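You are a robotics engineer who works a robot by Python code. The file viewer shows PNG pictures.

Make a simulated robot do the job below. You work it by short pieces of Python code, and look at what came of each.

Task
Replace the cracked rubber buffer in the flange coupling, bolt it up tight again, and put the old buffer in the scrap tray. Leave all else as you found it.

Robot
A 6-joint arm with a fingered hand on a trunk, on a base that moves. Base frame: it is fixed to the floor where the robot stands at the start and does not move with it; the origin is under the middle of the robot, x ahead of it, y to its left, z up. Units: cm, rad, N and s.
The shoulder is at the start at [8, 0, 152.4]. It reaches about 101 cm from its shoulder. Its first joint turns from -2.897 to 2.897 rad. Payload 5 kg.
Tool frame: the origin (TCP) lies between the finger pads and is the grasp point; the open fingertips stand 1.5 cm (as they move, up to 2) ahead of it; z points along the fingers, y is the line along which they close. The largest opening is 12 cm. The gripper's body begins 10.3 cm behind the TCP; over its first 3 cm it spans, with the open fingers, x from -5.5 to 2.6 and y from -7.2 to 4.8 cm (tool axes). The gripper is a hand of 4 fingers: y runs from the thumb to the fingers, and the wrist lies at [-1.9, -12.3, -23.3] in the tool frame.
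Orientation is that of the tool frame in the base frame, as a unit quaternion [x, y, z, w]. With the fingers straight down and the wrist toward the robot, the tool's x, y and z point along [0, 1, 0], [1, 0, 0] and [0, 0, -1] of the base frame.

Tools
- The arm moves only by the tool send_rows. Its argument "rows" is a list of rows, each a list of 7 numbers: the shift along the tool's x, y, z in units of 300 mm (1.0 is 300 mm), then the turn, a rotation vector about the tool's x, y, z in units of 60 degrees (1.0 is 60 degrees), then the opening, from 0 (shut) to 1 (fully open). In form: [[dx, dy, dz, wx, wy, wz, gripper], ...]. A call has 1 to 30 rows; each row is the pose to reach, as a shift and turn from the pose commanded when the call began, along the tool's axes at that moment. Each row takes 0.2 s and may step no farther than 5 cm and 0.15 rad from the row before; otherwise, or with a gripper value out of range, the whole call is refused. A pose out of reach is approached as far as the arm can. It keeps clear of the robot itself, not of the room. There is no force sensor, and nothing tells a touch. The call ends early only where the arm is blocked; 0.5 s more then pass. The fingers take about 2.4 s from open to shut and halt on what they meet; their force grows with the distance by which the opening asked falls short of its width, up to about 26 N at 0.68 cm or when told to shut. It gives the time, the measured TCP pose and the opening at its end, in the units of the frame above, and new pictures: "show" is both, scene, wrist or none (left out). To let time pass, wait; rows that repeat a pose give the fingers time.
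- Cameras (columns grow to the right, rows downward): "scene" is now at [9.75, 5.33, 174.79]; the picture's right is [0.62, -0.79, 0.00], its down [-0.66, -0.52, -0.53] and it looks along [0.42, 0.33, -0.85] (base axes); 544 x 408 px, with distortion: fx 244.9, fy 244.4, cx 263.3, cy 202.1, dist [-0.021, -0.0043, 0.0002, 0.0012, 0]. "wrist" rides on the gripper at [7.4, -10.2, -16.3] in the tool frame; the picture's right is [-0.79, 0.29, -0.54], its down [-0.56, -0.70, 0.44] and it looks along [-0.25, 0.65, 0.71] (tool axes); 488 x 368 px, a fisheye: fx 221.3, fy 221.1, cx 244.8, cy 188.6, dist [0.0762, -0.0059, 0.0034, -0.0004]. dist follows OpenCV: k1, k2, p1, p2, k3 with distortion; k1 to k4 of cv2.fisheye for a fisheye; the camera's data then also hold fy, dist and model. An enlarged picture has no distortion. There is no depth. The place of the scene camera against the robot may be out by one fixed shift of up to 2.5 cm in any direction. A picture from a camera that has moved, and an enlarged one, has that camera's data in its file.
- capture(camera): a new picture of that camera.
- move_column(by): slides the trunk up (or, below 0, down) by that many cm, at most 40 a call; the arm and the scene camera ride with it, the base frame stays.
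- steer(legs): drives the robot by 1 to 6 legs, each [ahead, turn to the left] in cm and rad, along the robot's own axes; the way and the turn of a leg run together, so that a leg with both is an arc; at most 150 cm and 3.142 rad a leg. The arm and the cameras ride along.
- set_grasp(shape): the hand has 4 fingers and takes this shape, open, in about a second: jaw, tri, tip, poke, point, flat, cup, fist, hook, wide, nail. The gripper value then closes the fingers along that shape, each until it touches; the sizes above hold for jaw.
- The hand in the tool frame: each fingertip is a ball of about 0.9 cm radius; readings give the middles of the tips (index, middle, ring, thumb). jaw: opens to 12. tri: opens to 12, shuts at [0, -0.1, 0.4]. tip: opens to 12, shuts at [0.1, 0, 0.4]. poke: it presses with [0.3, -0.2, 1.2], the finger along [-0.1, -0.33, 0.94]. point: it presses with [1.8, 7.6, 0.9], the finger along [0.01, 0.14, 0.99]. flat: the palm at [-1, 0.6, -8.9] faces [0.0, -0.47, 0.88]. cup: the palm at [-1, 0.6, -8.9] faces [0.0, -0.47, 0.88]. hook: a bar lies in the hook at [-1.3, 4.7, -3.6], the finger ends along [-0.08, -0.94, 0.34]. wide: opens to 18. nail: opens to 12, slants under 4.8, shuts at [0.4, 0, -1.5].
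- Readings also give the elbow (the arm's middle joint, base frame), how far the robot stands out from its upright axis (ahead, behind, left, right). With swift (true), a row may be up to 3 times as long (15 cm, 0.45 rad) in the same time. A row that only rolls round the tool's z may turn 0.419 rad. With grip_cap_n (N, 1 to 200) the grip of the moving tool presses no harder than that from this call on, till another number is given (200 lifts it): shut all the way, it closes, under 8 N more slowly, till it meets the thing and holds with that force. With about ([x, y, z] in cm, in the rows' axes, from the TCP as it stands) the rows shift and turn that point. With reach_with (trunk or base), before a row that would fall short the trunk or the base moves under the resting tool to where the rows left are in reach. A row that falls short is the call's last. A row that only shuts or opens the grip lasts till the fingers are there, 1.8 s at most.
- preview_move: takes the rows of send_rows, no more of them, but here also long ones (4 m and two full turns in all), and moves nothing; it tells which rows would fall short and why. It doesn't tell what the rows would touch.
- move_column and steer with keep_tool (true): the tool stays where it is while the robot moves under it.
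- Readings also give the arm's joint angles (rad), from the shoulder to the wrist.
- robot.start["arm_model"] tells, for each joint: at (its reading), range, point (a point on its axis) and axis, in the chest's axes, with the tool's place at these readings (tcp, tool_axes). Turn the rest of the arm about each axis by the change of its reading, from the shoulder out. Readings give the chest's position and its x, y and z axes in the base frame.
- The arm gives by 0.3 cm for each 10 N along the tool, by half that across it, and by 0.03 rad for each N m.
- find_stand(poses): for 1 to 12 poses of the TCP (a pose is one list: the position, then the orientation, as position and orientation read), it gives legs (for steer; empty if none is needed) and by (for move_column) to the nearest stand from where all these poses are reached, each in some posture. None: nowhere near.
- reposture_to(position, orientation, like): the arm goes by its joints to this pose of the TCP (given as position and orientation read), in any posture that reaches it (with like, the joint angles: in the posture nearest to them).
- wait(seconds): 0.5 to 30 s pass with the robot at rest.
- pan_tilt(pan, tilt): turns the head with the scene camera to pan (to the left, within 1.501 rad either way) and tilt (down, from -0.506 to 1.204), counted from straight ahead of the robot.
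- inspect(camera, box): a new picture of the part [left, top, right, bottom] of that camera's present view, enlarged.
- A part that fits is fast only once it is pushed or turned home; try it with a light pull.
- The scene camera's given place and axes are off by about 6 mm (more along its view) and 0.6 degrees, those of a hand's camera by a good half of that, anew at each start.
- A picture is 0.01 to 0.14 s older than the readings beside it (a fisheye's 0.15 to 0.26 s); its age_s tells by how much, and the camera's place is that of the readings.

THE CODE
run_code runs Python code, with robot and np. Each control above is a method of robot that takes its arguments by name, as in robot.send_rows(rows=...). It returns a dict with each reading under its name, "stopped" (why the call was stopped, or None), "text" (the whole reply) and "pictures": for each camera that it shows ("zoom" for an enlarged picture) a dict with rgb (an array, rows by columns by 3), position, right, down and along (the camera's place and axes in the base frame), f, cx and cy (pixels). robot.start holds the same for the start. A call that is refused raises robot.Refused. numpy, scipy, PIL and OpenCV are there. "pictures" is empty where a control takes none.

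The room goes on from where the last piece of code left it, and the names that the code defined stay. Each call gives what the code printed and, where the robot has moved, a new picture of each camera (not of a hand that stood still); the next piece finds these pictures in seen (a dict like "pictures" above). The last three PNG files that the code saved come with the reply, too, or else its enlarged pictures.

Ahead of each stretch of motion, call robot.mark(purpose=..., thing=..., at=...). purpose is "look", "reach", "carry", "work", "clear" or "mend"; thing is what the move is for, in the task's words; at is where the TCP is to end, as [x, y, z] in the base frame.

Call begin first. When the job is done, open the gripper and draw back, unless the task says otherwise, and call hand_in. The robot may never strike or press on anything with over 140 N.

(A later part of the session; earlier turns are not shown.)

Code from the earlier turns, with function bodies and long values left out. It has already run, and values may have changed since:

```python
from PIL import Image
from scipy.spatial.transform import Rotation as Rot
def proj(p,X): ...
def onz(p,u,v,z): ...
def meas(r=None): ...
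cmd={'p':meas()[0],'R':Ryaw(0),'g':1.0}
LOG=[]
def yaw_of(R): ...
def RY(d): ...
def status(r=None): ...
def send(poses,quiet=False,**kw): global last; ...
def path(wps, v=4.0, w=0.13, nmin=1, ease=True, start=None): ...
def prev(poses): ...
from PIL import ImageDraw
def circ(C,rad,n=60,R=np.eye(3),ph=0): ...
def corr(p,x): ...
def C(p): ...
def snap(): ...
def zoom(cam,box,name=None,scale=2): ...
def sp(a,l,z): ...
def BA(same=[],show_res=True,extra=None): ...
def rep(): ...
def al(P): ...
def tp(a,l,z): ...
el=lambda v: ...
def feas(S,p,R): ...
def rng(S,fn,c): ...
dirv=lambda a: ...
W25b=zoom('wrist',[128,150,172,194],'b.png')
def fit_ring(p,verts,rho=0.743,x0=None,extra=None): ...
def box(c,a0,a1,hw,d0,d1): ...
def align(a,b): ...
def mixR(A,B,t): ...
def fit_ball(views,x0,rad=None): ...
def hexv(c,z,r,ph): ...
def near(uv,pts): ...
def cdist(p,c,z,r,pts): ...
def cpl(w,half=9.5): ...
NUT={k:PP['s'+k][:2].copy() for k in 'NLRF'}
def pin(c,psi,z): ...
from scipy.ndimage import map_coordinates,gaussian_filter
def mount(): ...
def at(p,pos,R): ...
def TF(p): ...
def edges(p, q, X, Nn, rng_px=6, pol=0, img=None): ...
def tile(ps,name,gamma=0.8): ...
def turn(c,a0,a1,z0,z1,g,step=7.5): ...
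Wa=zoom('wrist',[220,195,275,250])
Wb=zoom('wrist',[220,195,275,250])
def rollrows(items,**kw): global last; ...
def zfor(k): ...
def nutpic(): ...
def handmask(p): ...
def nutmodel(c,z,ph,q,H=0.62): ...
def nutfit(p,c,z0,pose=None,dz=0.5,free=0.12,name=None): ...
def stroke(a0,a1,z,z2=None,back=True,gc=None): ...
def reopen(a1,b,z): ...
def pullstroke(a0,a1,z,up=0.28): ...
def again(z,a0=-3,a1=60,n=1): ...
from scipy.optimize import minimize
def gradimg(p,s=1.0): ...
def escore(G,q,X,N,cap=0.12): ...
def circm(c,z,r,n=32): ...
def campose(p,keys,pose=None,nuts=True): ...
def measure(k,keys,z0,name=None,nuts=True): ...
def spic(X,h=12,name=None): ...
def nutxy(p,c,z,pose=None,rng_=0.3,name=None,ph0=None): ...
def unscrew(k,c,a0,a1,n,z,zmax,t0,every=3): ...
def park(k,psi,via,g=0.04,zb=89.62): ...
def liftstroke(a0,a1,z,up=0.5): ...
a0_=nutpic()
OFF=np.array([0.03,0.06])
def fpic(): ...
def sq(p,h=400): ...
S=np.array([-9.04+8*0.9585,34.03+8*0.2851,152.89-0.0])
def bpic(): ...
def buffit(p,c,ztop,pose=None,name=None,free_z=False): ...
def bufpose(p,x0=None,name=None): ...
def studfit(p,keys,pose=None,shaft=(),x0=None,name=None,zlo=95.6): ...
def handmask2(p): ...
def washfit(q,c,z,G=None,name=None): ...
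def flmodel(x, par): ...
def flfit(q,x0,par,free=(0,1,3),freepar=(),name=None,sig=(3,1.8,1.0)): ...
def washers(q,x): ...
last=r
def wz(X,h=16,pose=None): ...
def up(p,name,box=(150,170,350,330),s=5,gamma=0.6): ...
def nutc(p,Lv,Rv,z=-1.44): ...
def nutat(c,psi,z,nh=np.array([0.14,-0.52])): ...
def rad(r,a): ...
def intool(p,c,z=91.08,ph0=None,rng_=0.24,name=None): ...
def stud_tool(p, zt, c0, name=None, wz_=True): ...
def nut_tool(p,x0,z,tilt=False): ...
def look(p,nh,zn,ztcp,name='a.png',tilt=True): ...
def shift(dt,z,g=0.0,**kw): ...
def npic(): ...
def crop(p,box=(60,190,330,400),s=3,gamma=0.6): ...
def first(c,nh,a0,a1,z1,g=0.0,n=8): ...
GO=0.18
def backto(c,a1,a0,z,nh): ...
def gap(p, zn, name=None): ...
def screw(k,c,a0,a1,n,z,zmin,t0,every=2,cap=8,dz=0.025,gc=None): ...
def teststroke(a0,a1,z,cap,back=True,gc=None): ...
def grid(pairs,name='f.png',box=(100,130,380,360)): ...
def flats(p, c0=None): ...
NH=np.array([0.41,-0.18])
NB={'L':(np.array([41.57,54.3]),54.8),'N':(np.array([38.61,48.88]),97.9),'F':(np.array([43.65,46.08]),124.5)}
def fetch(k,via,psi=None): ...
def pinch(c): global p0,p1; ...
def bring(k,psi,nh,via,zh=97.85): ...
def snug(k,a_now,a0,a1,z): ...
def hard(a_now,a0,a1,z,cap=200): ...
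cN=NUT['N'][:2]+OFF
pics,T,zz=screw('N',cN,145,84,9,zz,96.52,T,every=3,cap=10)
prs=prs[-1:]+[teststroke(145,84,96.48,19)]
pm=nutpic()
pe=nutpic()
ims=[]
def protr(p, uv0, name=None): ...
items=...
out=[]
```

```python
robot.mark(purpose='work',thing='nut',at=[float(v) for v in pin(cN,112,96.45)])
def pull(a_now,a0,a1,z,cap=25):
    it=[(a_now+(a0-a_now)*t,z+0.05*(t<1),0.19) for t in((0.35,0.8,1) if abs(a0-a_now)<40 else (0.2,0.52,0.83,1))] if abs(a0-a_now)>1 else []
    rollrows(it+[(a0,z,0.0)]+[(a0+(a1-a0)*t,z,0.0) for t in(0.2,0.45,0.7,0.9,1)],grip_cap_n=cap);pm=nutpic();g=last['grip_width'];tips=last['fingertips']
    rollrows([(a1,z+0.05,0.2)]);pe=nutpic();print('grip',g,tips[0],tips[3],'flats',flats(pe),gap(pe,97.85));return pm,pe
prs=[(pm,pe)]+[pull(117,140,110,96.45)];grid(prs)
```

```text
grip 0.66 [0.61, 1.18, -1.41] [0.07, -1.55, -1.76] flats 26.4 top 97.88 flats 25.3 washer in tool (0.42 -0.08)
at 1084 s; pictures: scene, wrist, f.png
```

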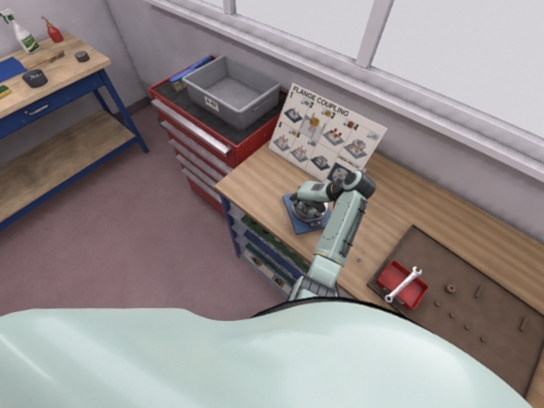

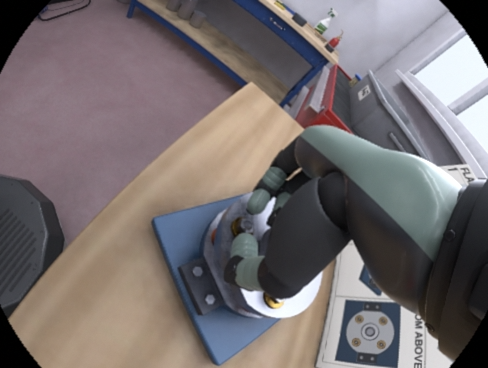

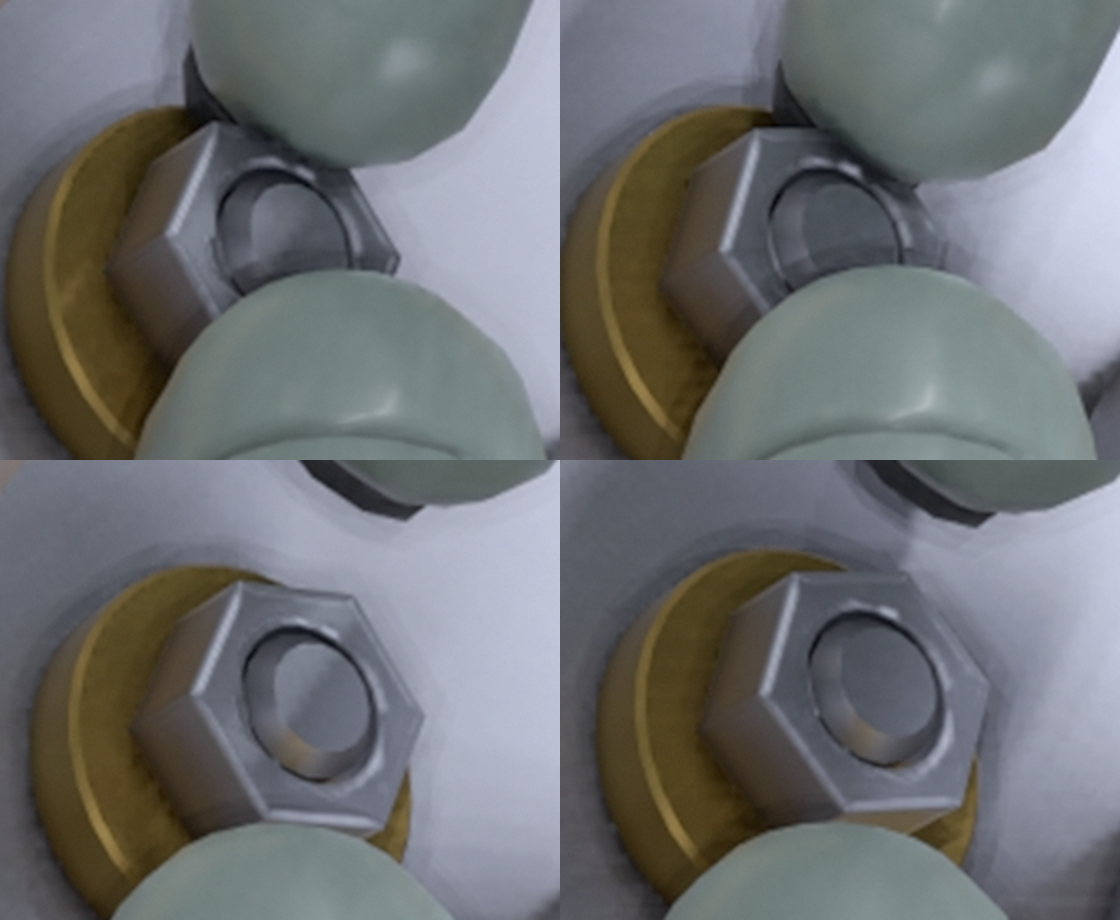

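```python
NB['F']=(NB['F'][0],64.5)
c=fetch('F',[((*cmd['p'][:2],98.3),109,0.2),((38.6,65,99),101,0.22),((41.5,55,97.5),80,0.22)])
```

```text
t 1087.4 pos [44.01 45.99 90.33] yaw 64.46 z-axis [-0.006 -0.007 -1.   ] err [-0.088 -0.076  0.03 ] grip 2.61 stopped None
nut (array([43.42 , 45.989]), 4.2, 4.02) in tool [ 0.579 -0.362]
at 1087 s; pictures: scene, wrist, b.png
```

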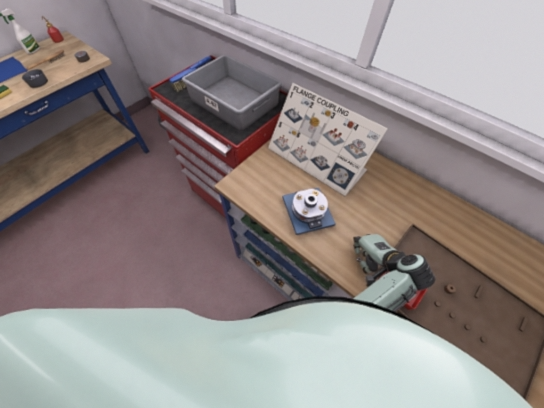

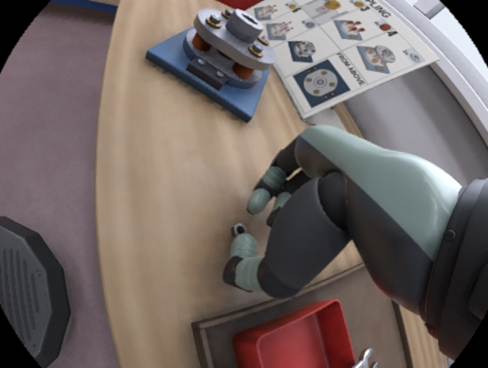

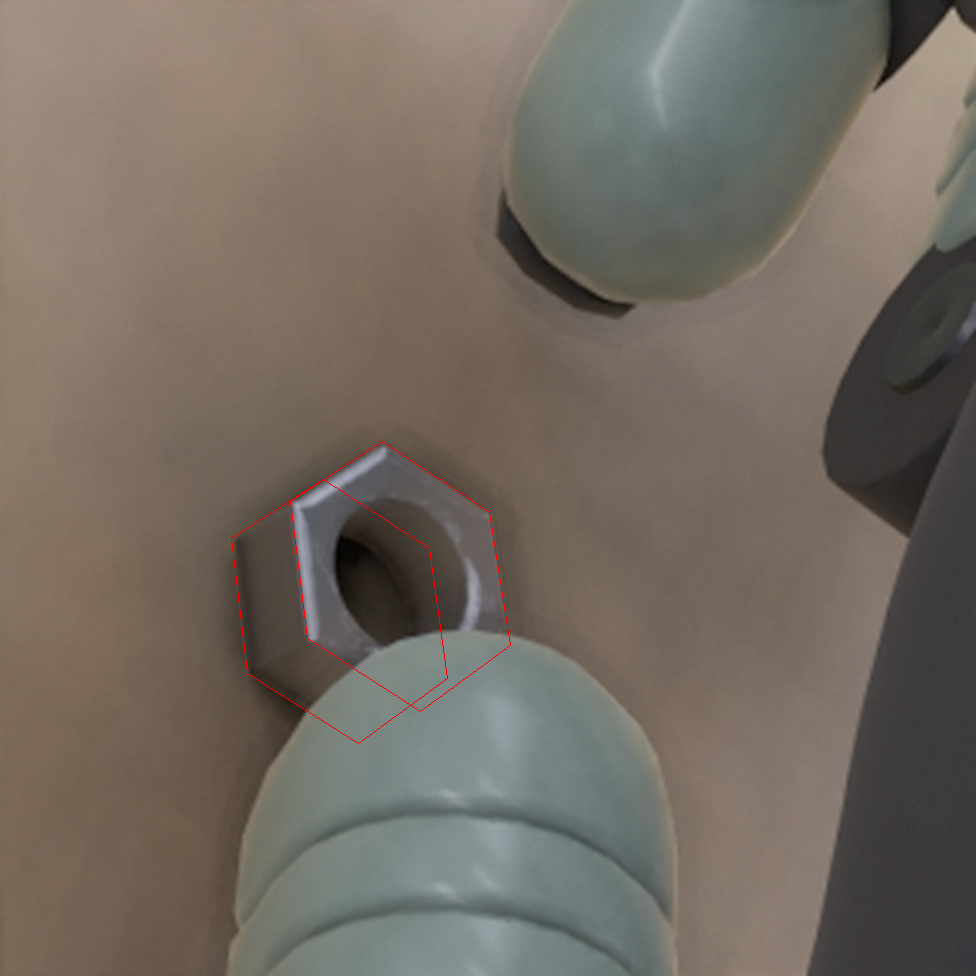

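```python
nh=pinch(c+[0.06,0.0])
```

```text
t 1088.2 pos [43.88 45.92 89.47] yaw 64.46 z-axis [-0.006 -0.009 -1.   ] err [-0.047 -0.055 -0.13 ] grip 2.61 stopped None
nut (array([43.543, 46.015]), 2.5, 4.93) in tool [ 0.364 -0.129]
t 1089.9 pos [43.72 46.05 89.57] yaw 64.46 z-axis [-0.004 -0.007 -1.   ] err [-0.207  0.075 -0.03 ] grip 0.64 stopped None
[0.64, 0.97, -1.43] [0.35, -1.52, -1.69]
in hand [ 0.378 -0.316 -1.463]
at 1090 s; pictures: scene, wrist, f.png
```

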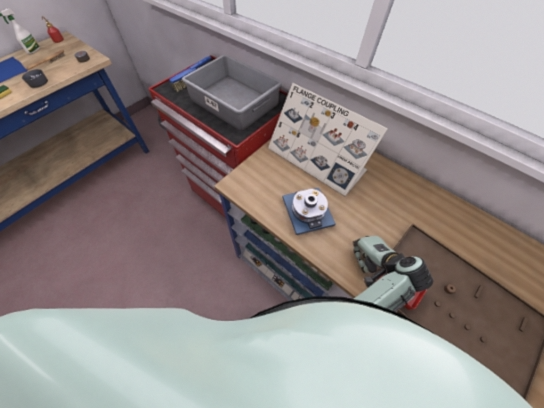

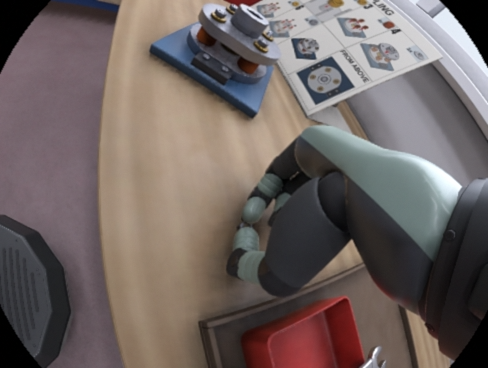

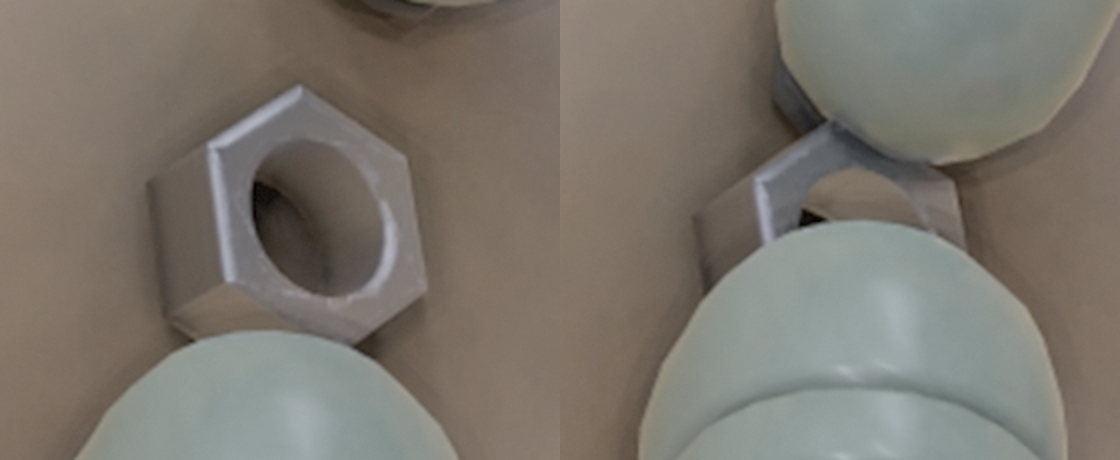

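```python
nh=np.array([0.35,-0.33]);cF=NUT['F'][:2]+OFF
via=[((44.5,49.5,95.5),70,0),((46,61,99.5),98,0),((46.5,70.5,100.3),119,0)]
Pt=path(via+[(nutat(cF,125,99.6,nh),125,0)],v=2.8);m_=min(feas(S,p,R) for p,R,g in Pt);print(m_);assert m_>0.02
p2=bring('F',125,nh,via)
sv,x=look(p2,nh,-1.2,97.85,tilt=False,name='b.png')
s=spic([*cF,98.3],3);Image.fromarray(np.hstack([crop(p2),sq(s,630)])).save('a.png')
```

```text
0.20177577602199315
t 1094.1 pos [46.29 74.4  97.66] yaw 124.66 z-axis [-0.003  0.003 -1.   ] err [ 0.11  -0.065 -0.19 ] grip 0.52 stopped None
[0.64, 0.97, -1.43] [0.3, -1.58, -1.66]
washer [ 0.404 -0.276] stud [ 0.464 -0.221] nut [ 0.408 -0.347] ang -1.4 tilt [0. 0.] stud-nut [0.057 0.126]
at 1094 s; pictures: scene, wrist, b.png, a.png
```

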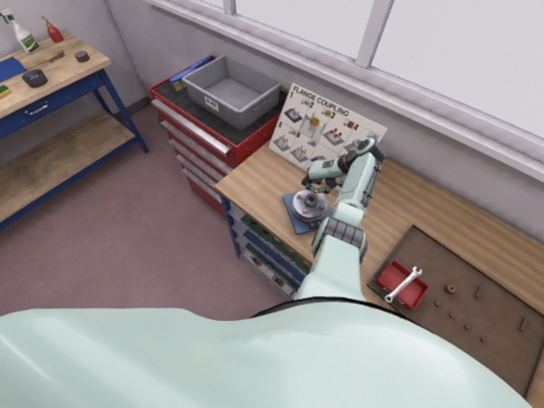

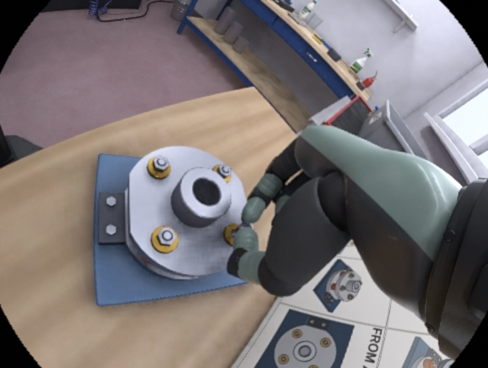

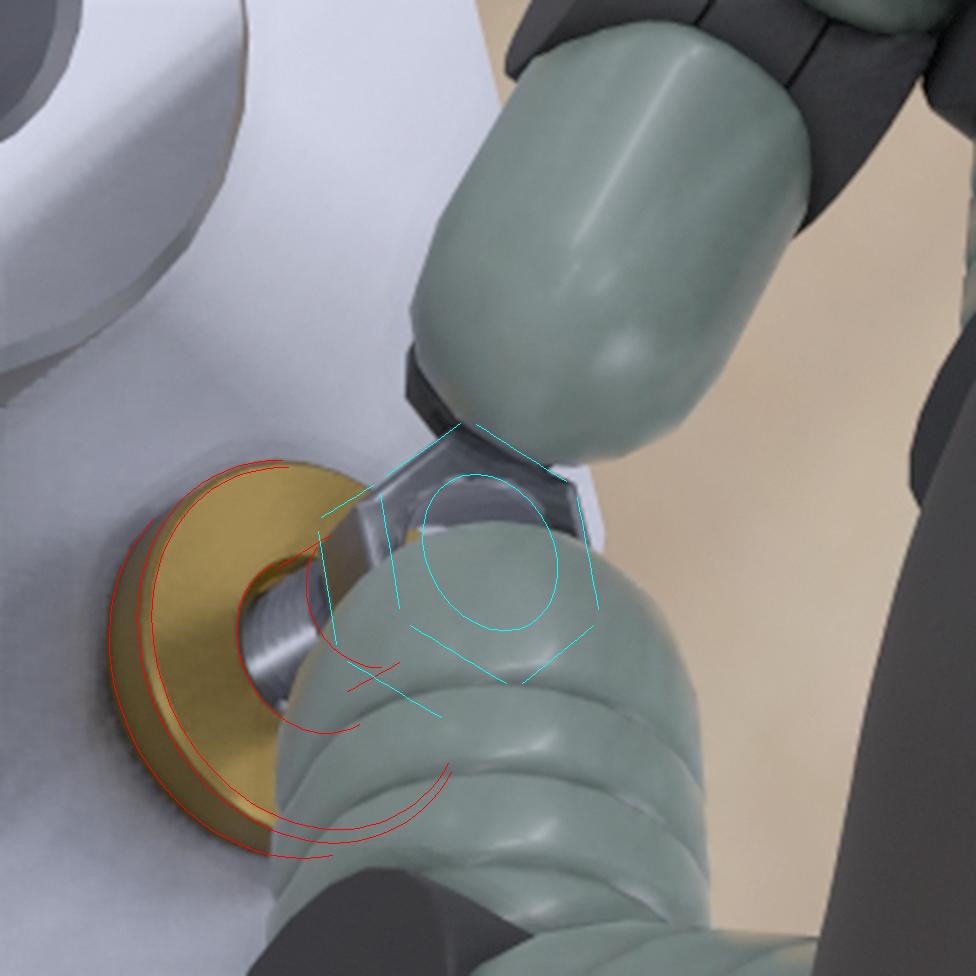

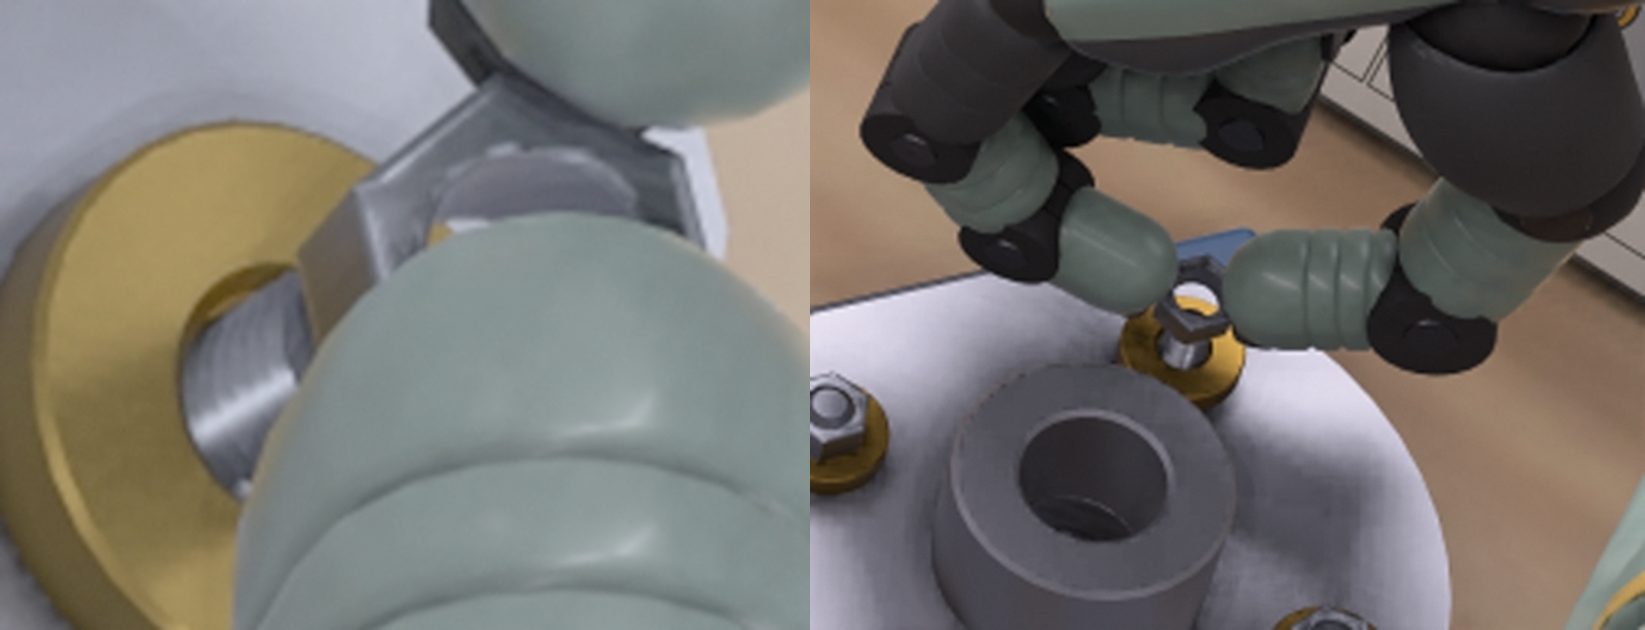

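```python
shift([0.05,0.08],97.42);p3=nutpic();sv,x=look(p3,nh,-1.2,97.42,tilt=False,name='b.png')
s=spic([*cF,98.3],3);Image.fromarray(np.hstack([crop(p3),sq(s,630)])).save('a.png')
```

```text
t 1094.8 pos [46.17 74.45 97.57] yaw 124.66 z-axis [-0.001  0.004 -1.   ] err [ 0.077 -0.052  0.15 ] grip 0.53 stopped None
washer [ 0.408 -0.423] stud [ 0.523 -0.531] nut [ 0.404 -0.331] ang -4.6 tilt [0. 0.] stud-nut [ 0.119 -0.201]
at 1095 s; pictures: scene, wrist, b.png, a.png
```

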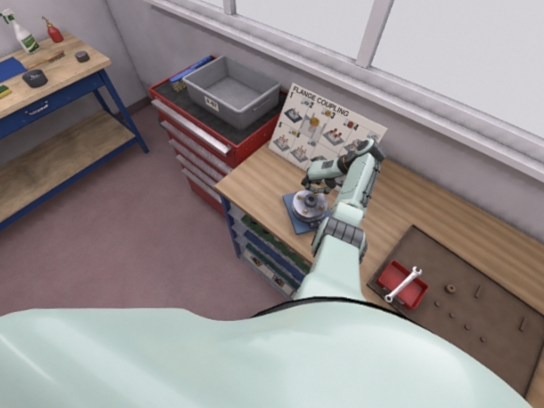

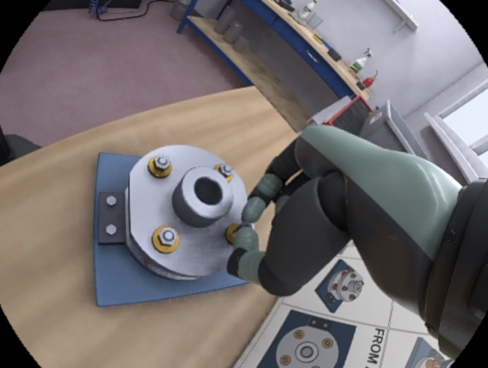

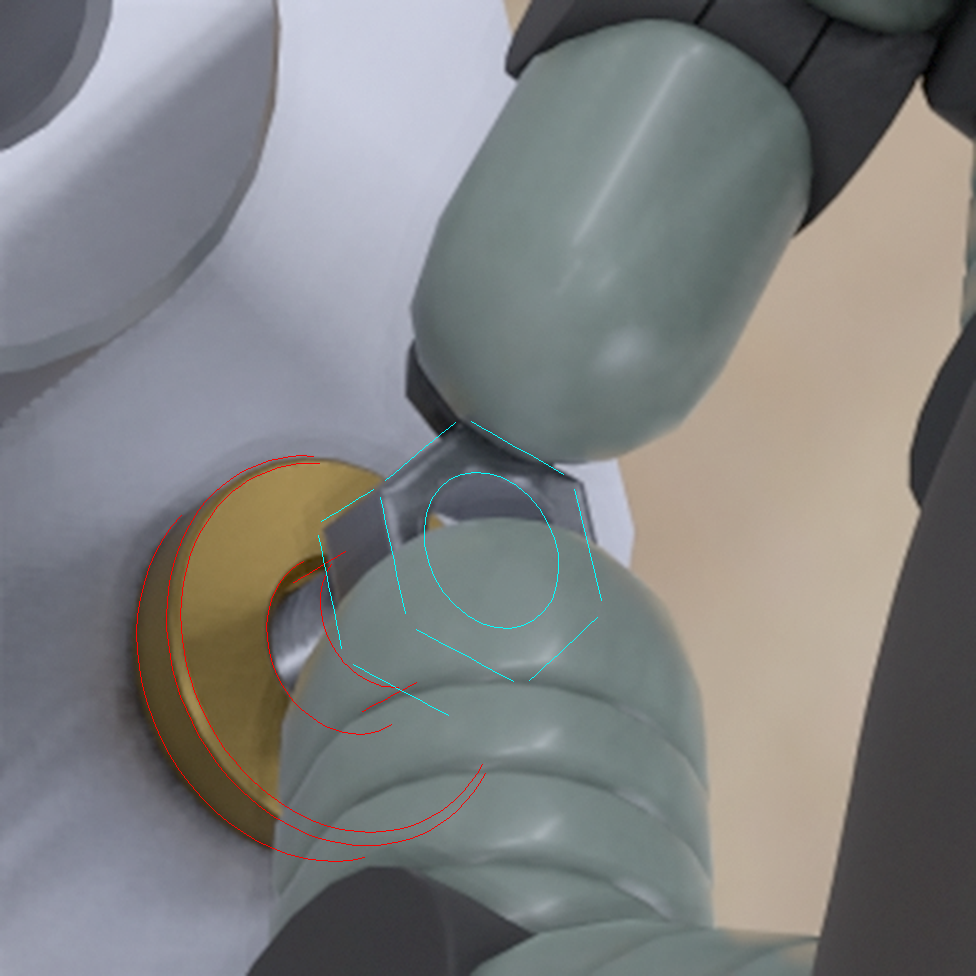

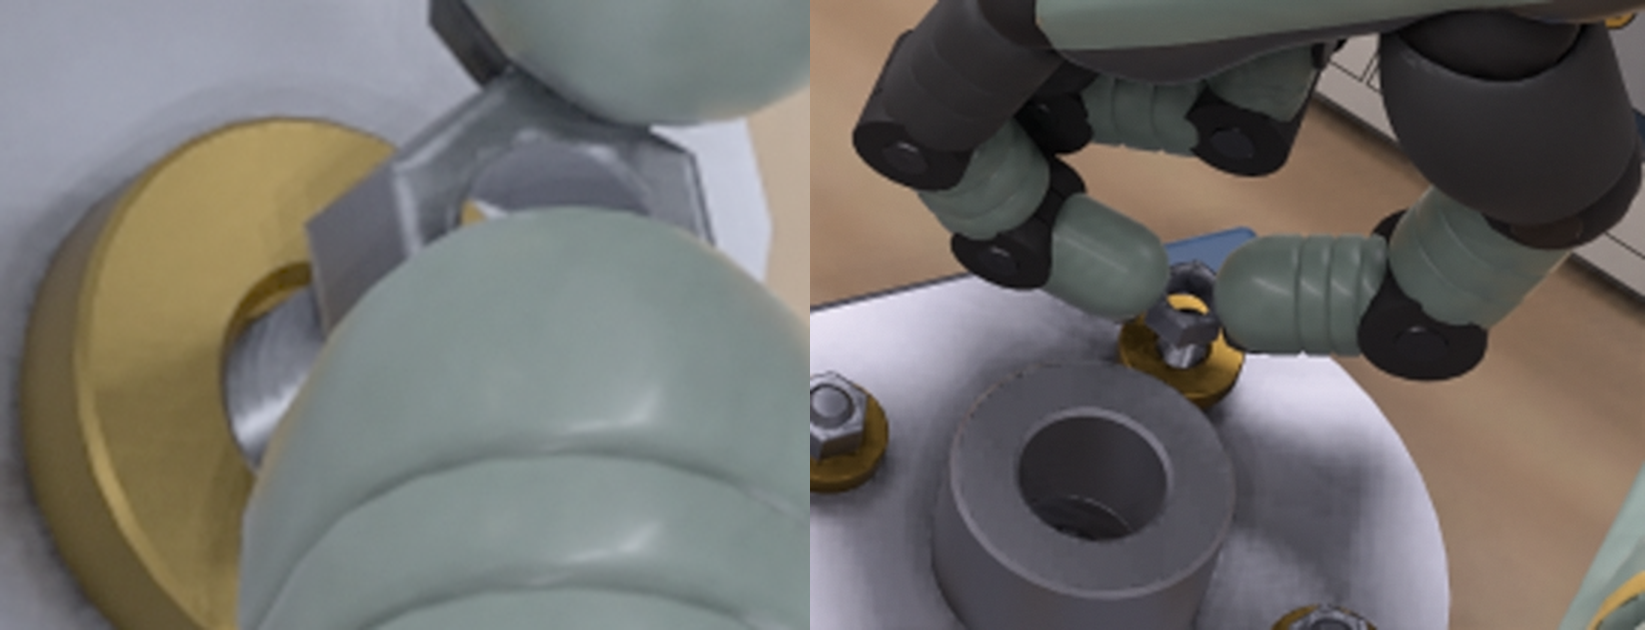

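```python
shift([0.11,-0.1],97.3);p4=nutpic();sv,x=look(p4,nh,-1.15,97.35,tilt=False,name='b.png')
s=spic([*cF,98.3],3);Image.fromarray(np.hstack([crop(p4),sq(s,630)])).save('a.png')
```

```text
t 1095.4 pos [46.15 74.42 97.55] yaw 124.66 z-axis [-0.001  0.004 -1.   ] err [0.09  0.063 0.25 ] grip 0.56 stopped None
washer [ 0.432 -0.434] stud [ 0.548 -0.552] nut [ 0.36  -0.249] ang -1.7 tilt [0. 0.] stud-nut [ 0.189 -0.304]
at 1095 s; pictures: scene, wrist, b.png, a.png
```

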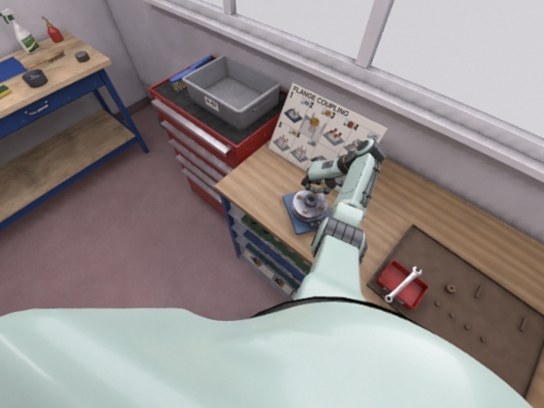

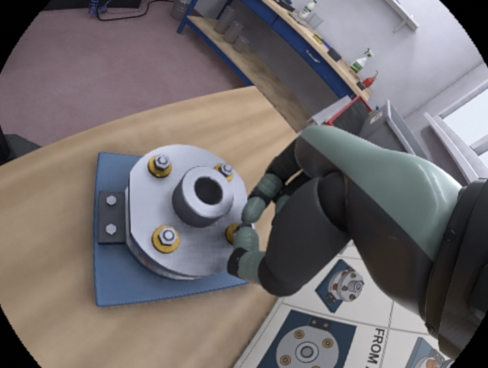

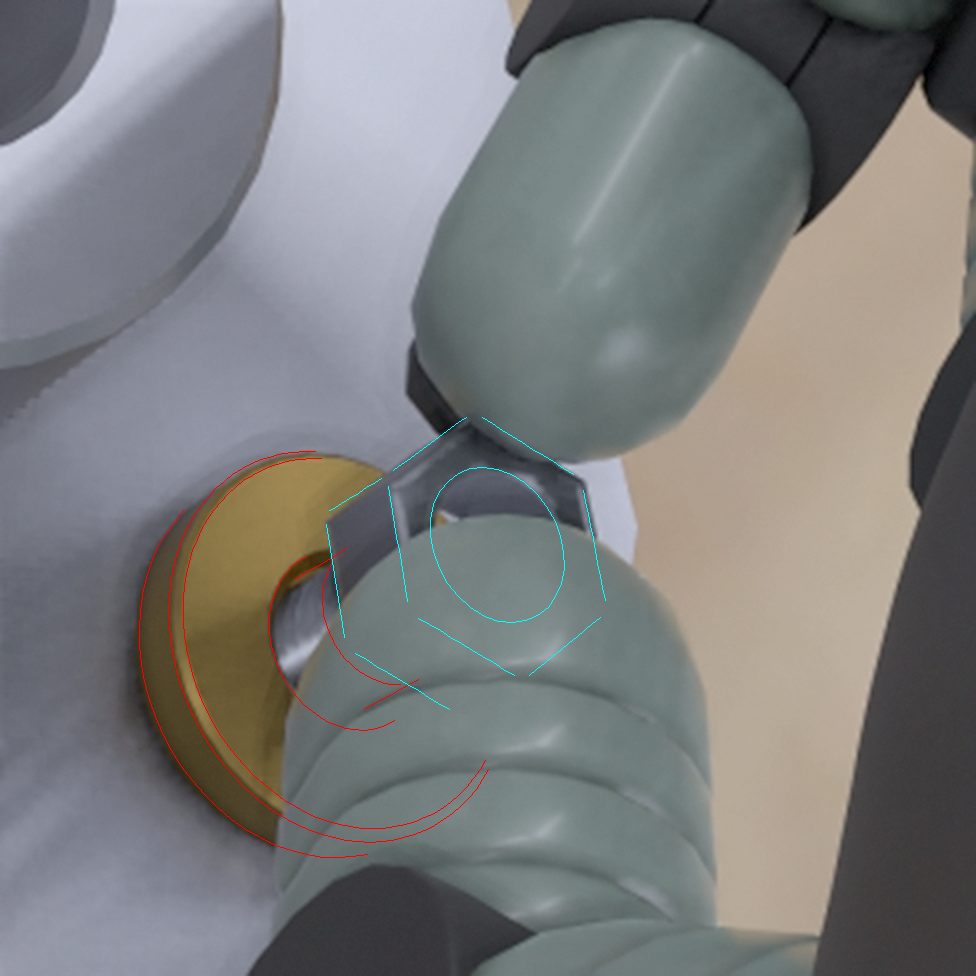

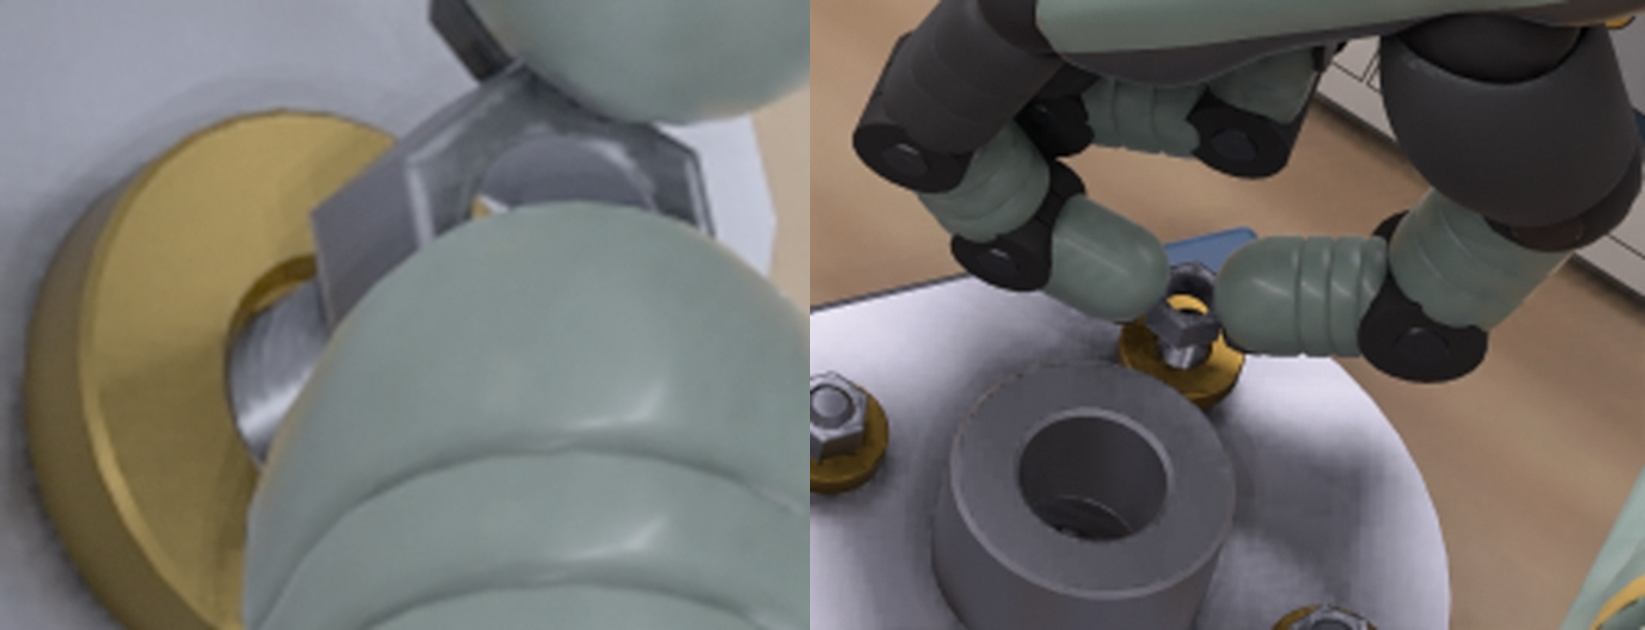

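```python
shift([0.07,-0.05],97.55);p5=nutpic();sv,x=look(p5,nh,-1.1,97.6,tilt=False,name='b.png')
s=spic([*cF,98.3],3);Image.fromarray(np.hstack([crop(p5),sq(s,630)])).save('a.png')
```

```text
t 1095.9 pos [46.17 74.37 97.34] yaw 124.66 z-axis [-0.003  0.003 -1.   ] err [ 0.139  0.094 -0.21 ] grip 0.5 stopped None
washer [ 0.222 -0.094] stud [ 0.185 -0.003] nut [ 0.414 -0.284] ang -6.7 tilt [0. 0.] stud-nut [-0.229  0.281]
at 1096 s; pictures: scene, wrist, b.png, a.png
```

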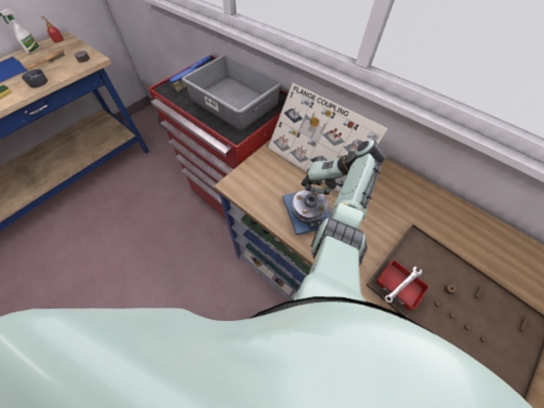

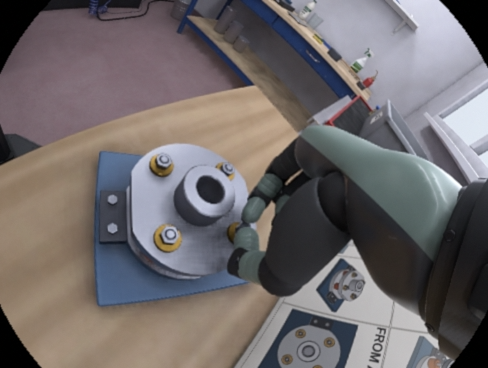

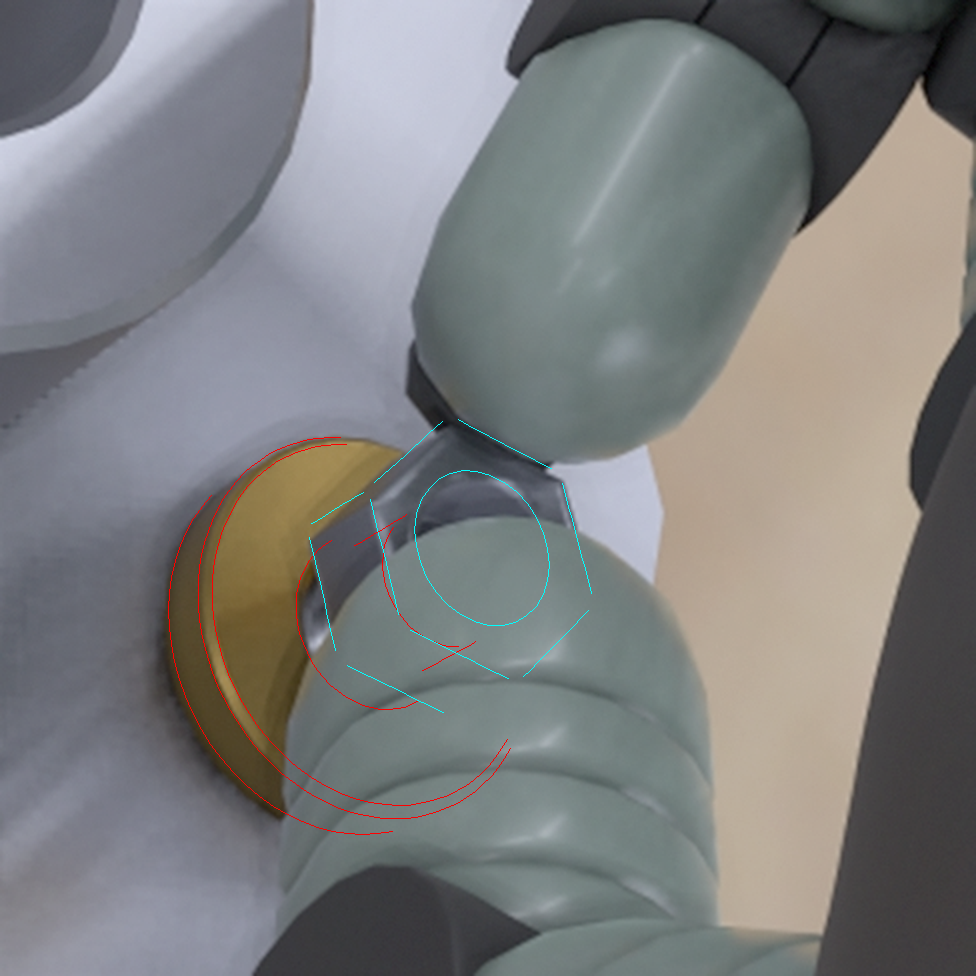

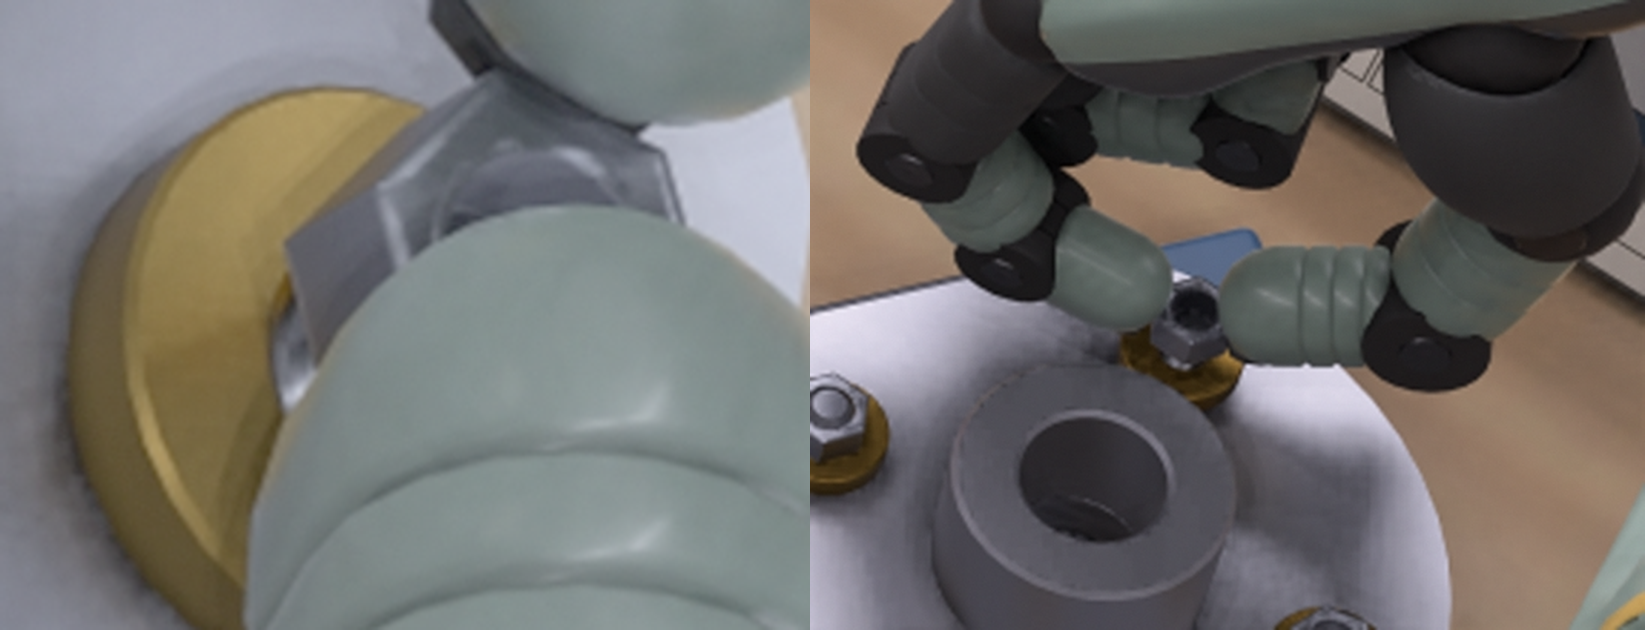

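```python
robot.mark(purpose='work',thing='nut',at=[float(v) for v in pin(cF,78,96.6)])
nh=np.array([0.4,-0.33]);cmdz=97.15
first(cF,nh,125,78,97.15,n=7)
send([(cmd['p'],cmd['R'],0.2)],quiet=True);p7=nutpic();print(gap(p7,98.38))
backto(cF,78,138,96.95,nh);pa=nutpic();status();print(gap(pa,98.36))
tile([p7,pa],'f.png')
if not last['stopped'] and abs(yaw_of(meas()[1])-138)<1.5:
    pics,T,zz=screw('F',cF,138,77,2,96.95,96.55,45,every=2,cap=7)
    tile([p7,pa]+pics,'f.png')
```

```text
centre from [45.893 73.776] to [46.082 73.994]
t 1097.7 pos [46.59 74.2  97.28] yaw 77.48 z-axis [-0.006  0.001 -1.   ] err [ 0.048 -0.034  0.13 ] grip 0.58 stopped None
top 98.31 flats 27.7 washer in tool (0.38 -0.23)
t 1100.5 pos [46.25 74.41 97.  ] yaw 138.05 z-axis [-0.005 -0.004 -1.   ] err [-0.002  0.003  0.05 ] grip 2.42 stopped None
top 98.34 flats 28.5 washer in tool (0.39 -0.12)
strokes 4 z 96.85 err [0.158 0.023 0.02 ] top 98.22 flats 28.5 washer in tool (0.52 -0.08)
at 1117 s; pictures: scene, wrist, f.png
```

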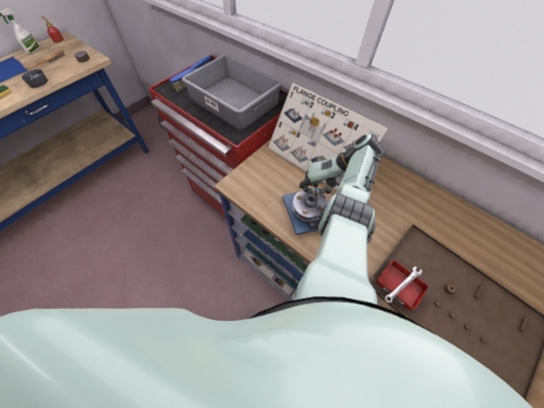

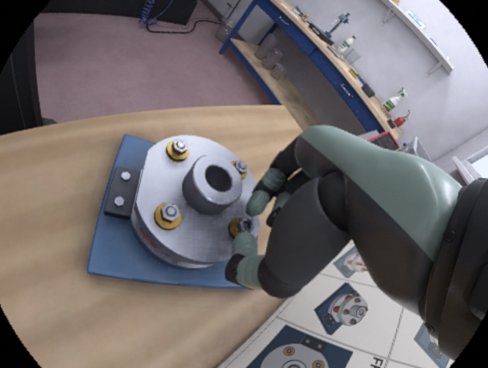

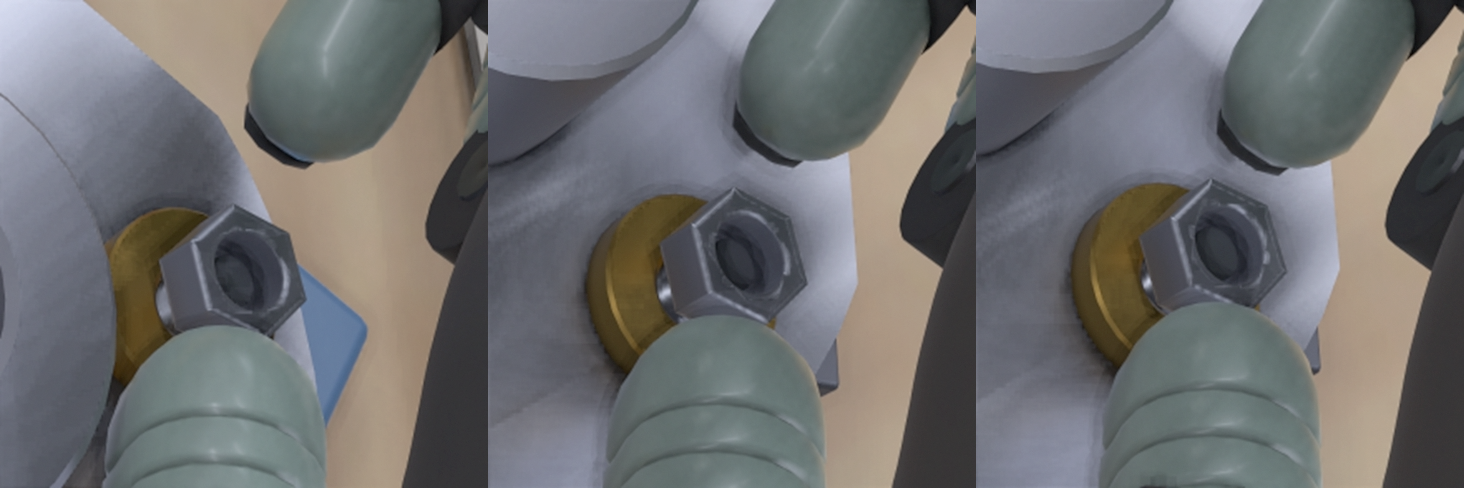

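```python
pics,T,zz=screw('F',cF,138,77,9,zz,96.52,T,every=3,cap=10)
tile(pics,'f.png')
```

```text
strokes 10 z 96.70 err [-0.022 -0.047 -0.03 ] top 98.11 flats 28.3 washer in tool (0.46 -0.08)
strokes 16 z 96.55 err [ 0.058 -0.137 -0.1  ] top 98.03 flats 31.4 washer in tool (0.40 -0.04)
strokes 22 z 96.52 err [ 0.008 -0.097 -0.07 ] top 97.96 flats 33.9 washer in tool (0.47 -0.12)
at 1193 s; pictures: scene, wrist, f.png
```

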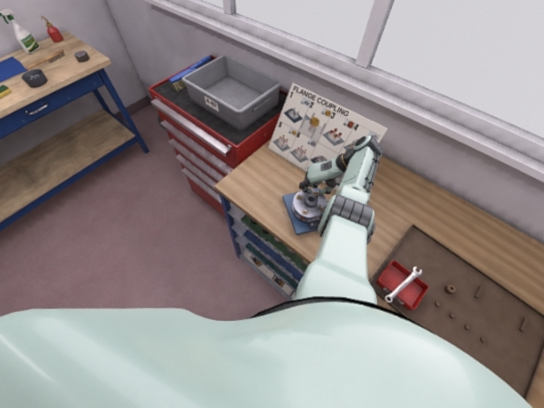

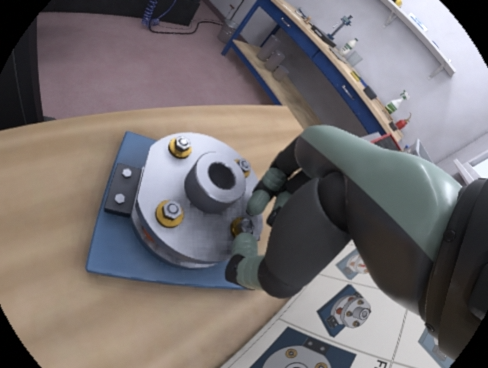

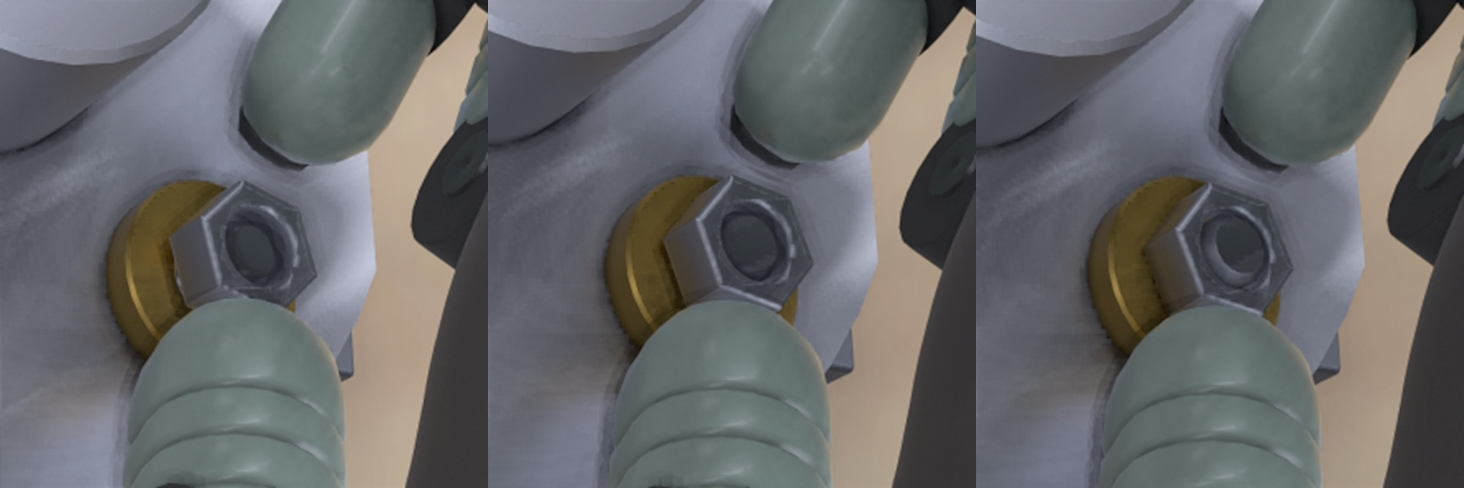

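```python
def firm(a_now,a0,a1,z,cap):
    it=[(a_now+(a0-a_now)*t,z,GO) for t in(0.2,0.52,0.83,1)] if abs(a0-a_now)>1 else []
    rollrows(it+[(a0,z,0.01)]+[(a0+(a1-a0)*t,z,0.01) for t in(0.12,0.32,0.55,0.75,0.9,1)],grip_cap_n=cap);pm=nutpic();g=last['grip_width']
    rollrows([(a1,z+0.04,0.19)]);pe=nutpic();print('grip',g,'flats',flats(pe),gap(pe,97.85));return pm,pe
FS=[firm(138,138,77,96.48,18),firm(77,138,77,96.48,20)]
grid([(a0_,a0_)]+FS)
```

```text
grip 0.59 flats 27.6 top 97.65 flats 30.6 washer in tool (0.38 0.19)
grip 0.4 flats 27.2 top 97.69 flats 28.3 washer in tool (0.06 0.15)
at 1203 s; pictures: scene, wrist, f.png
```

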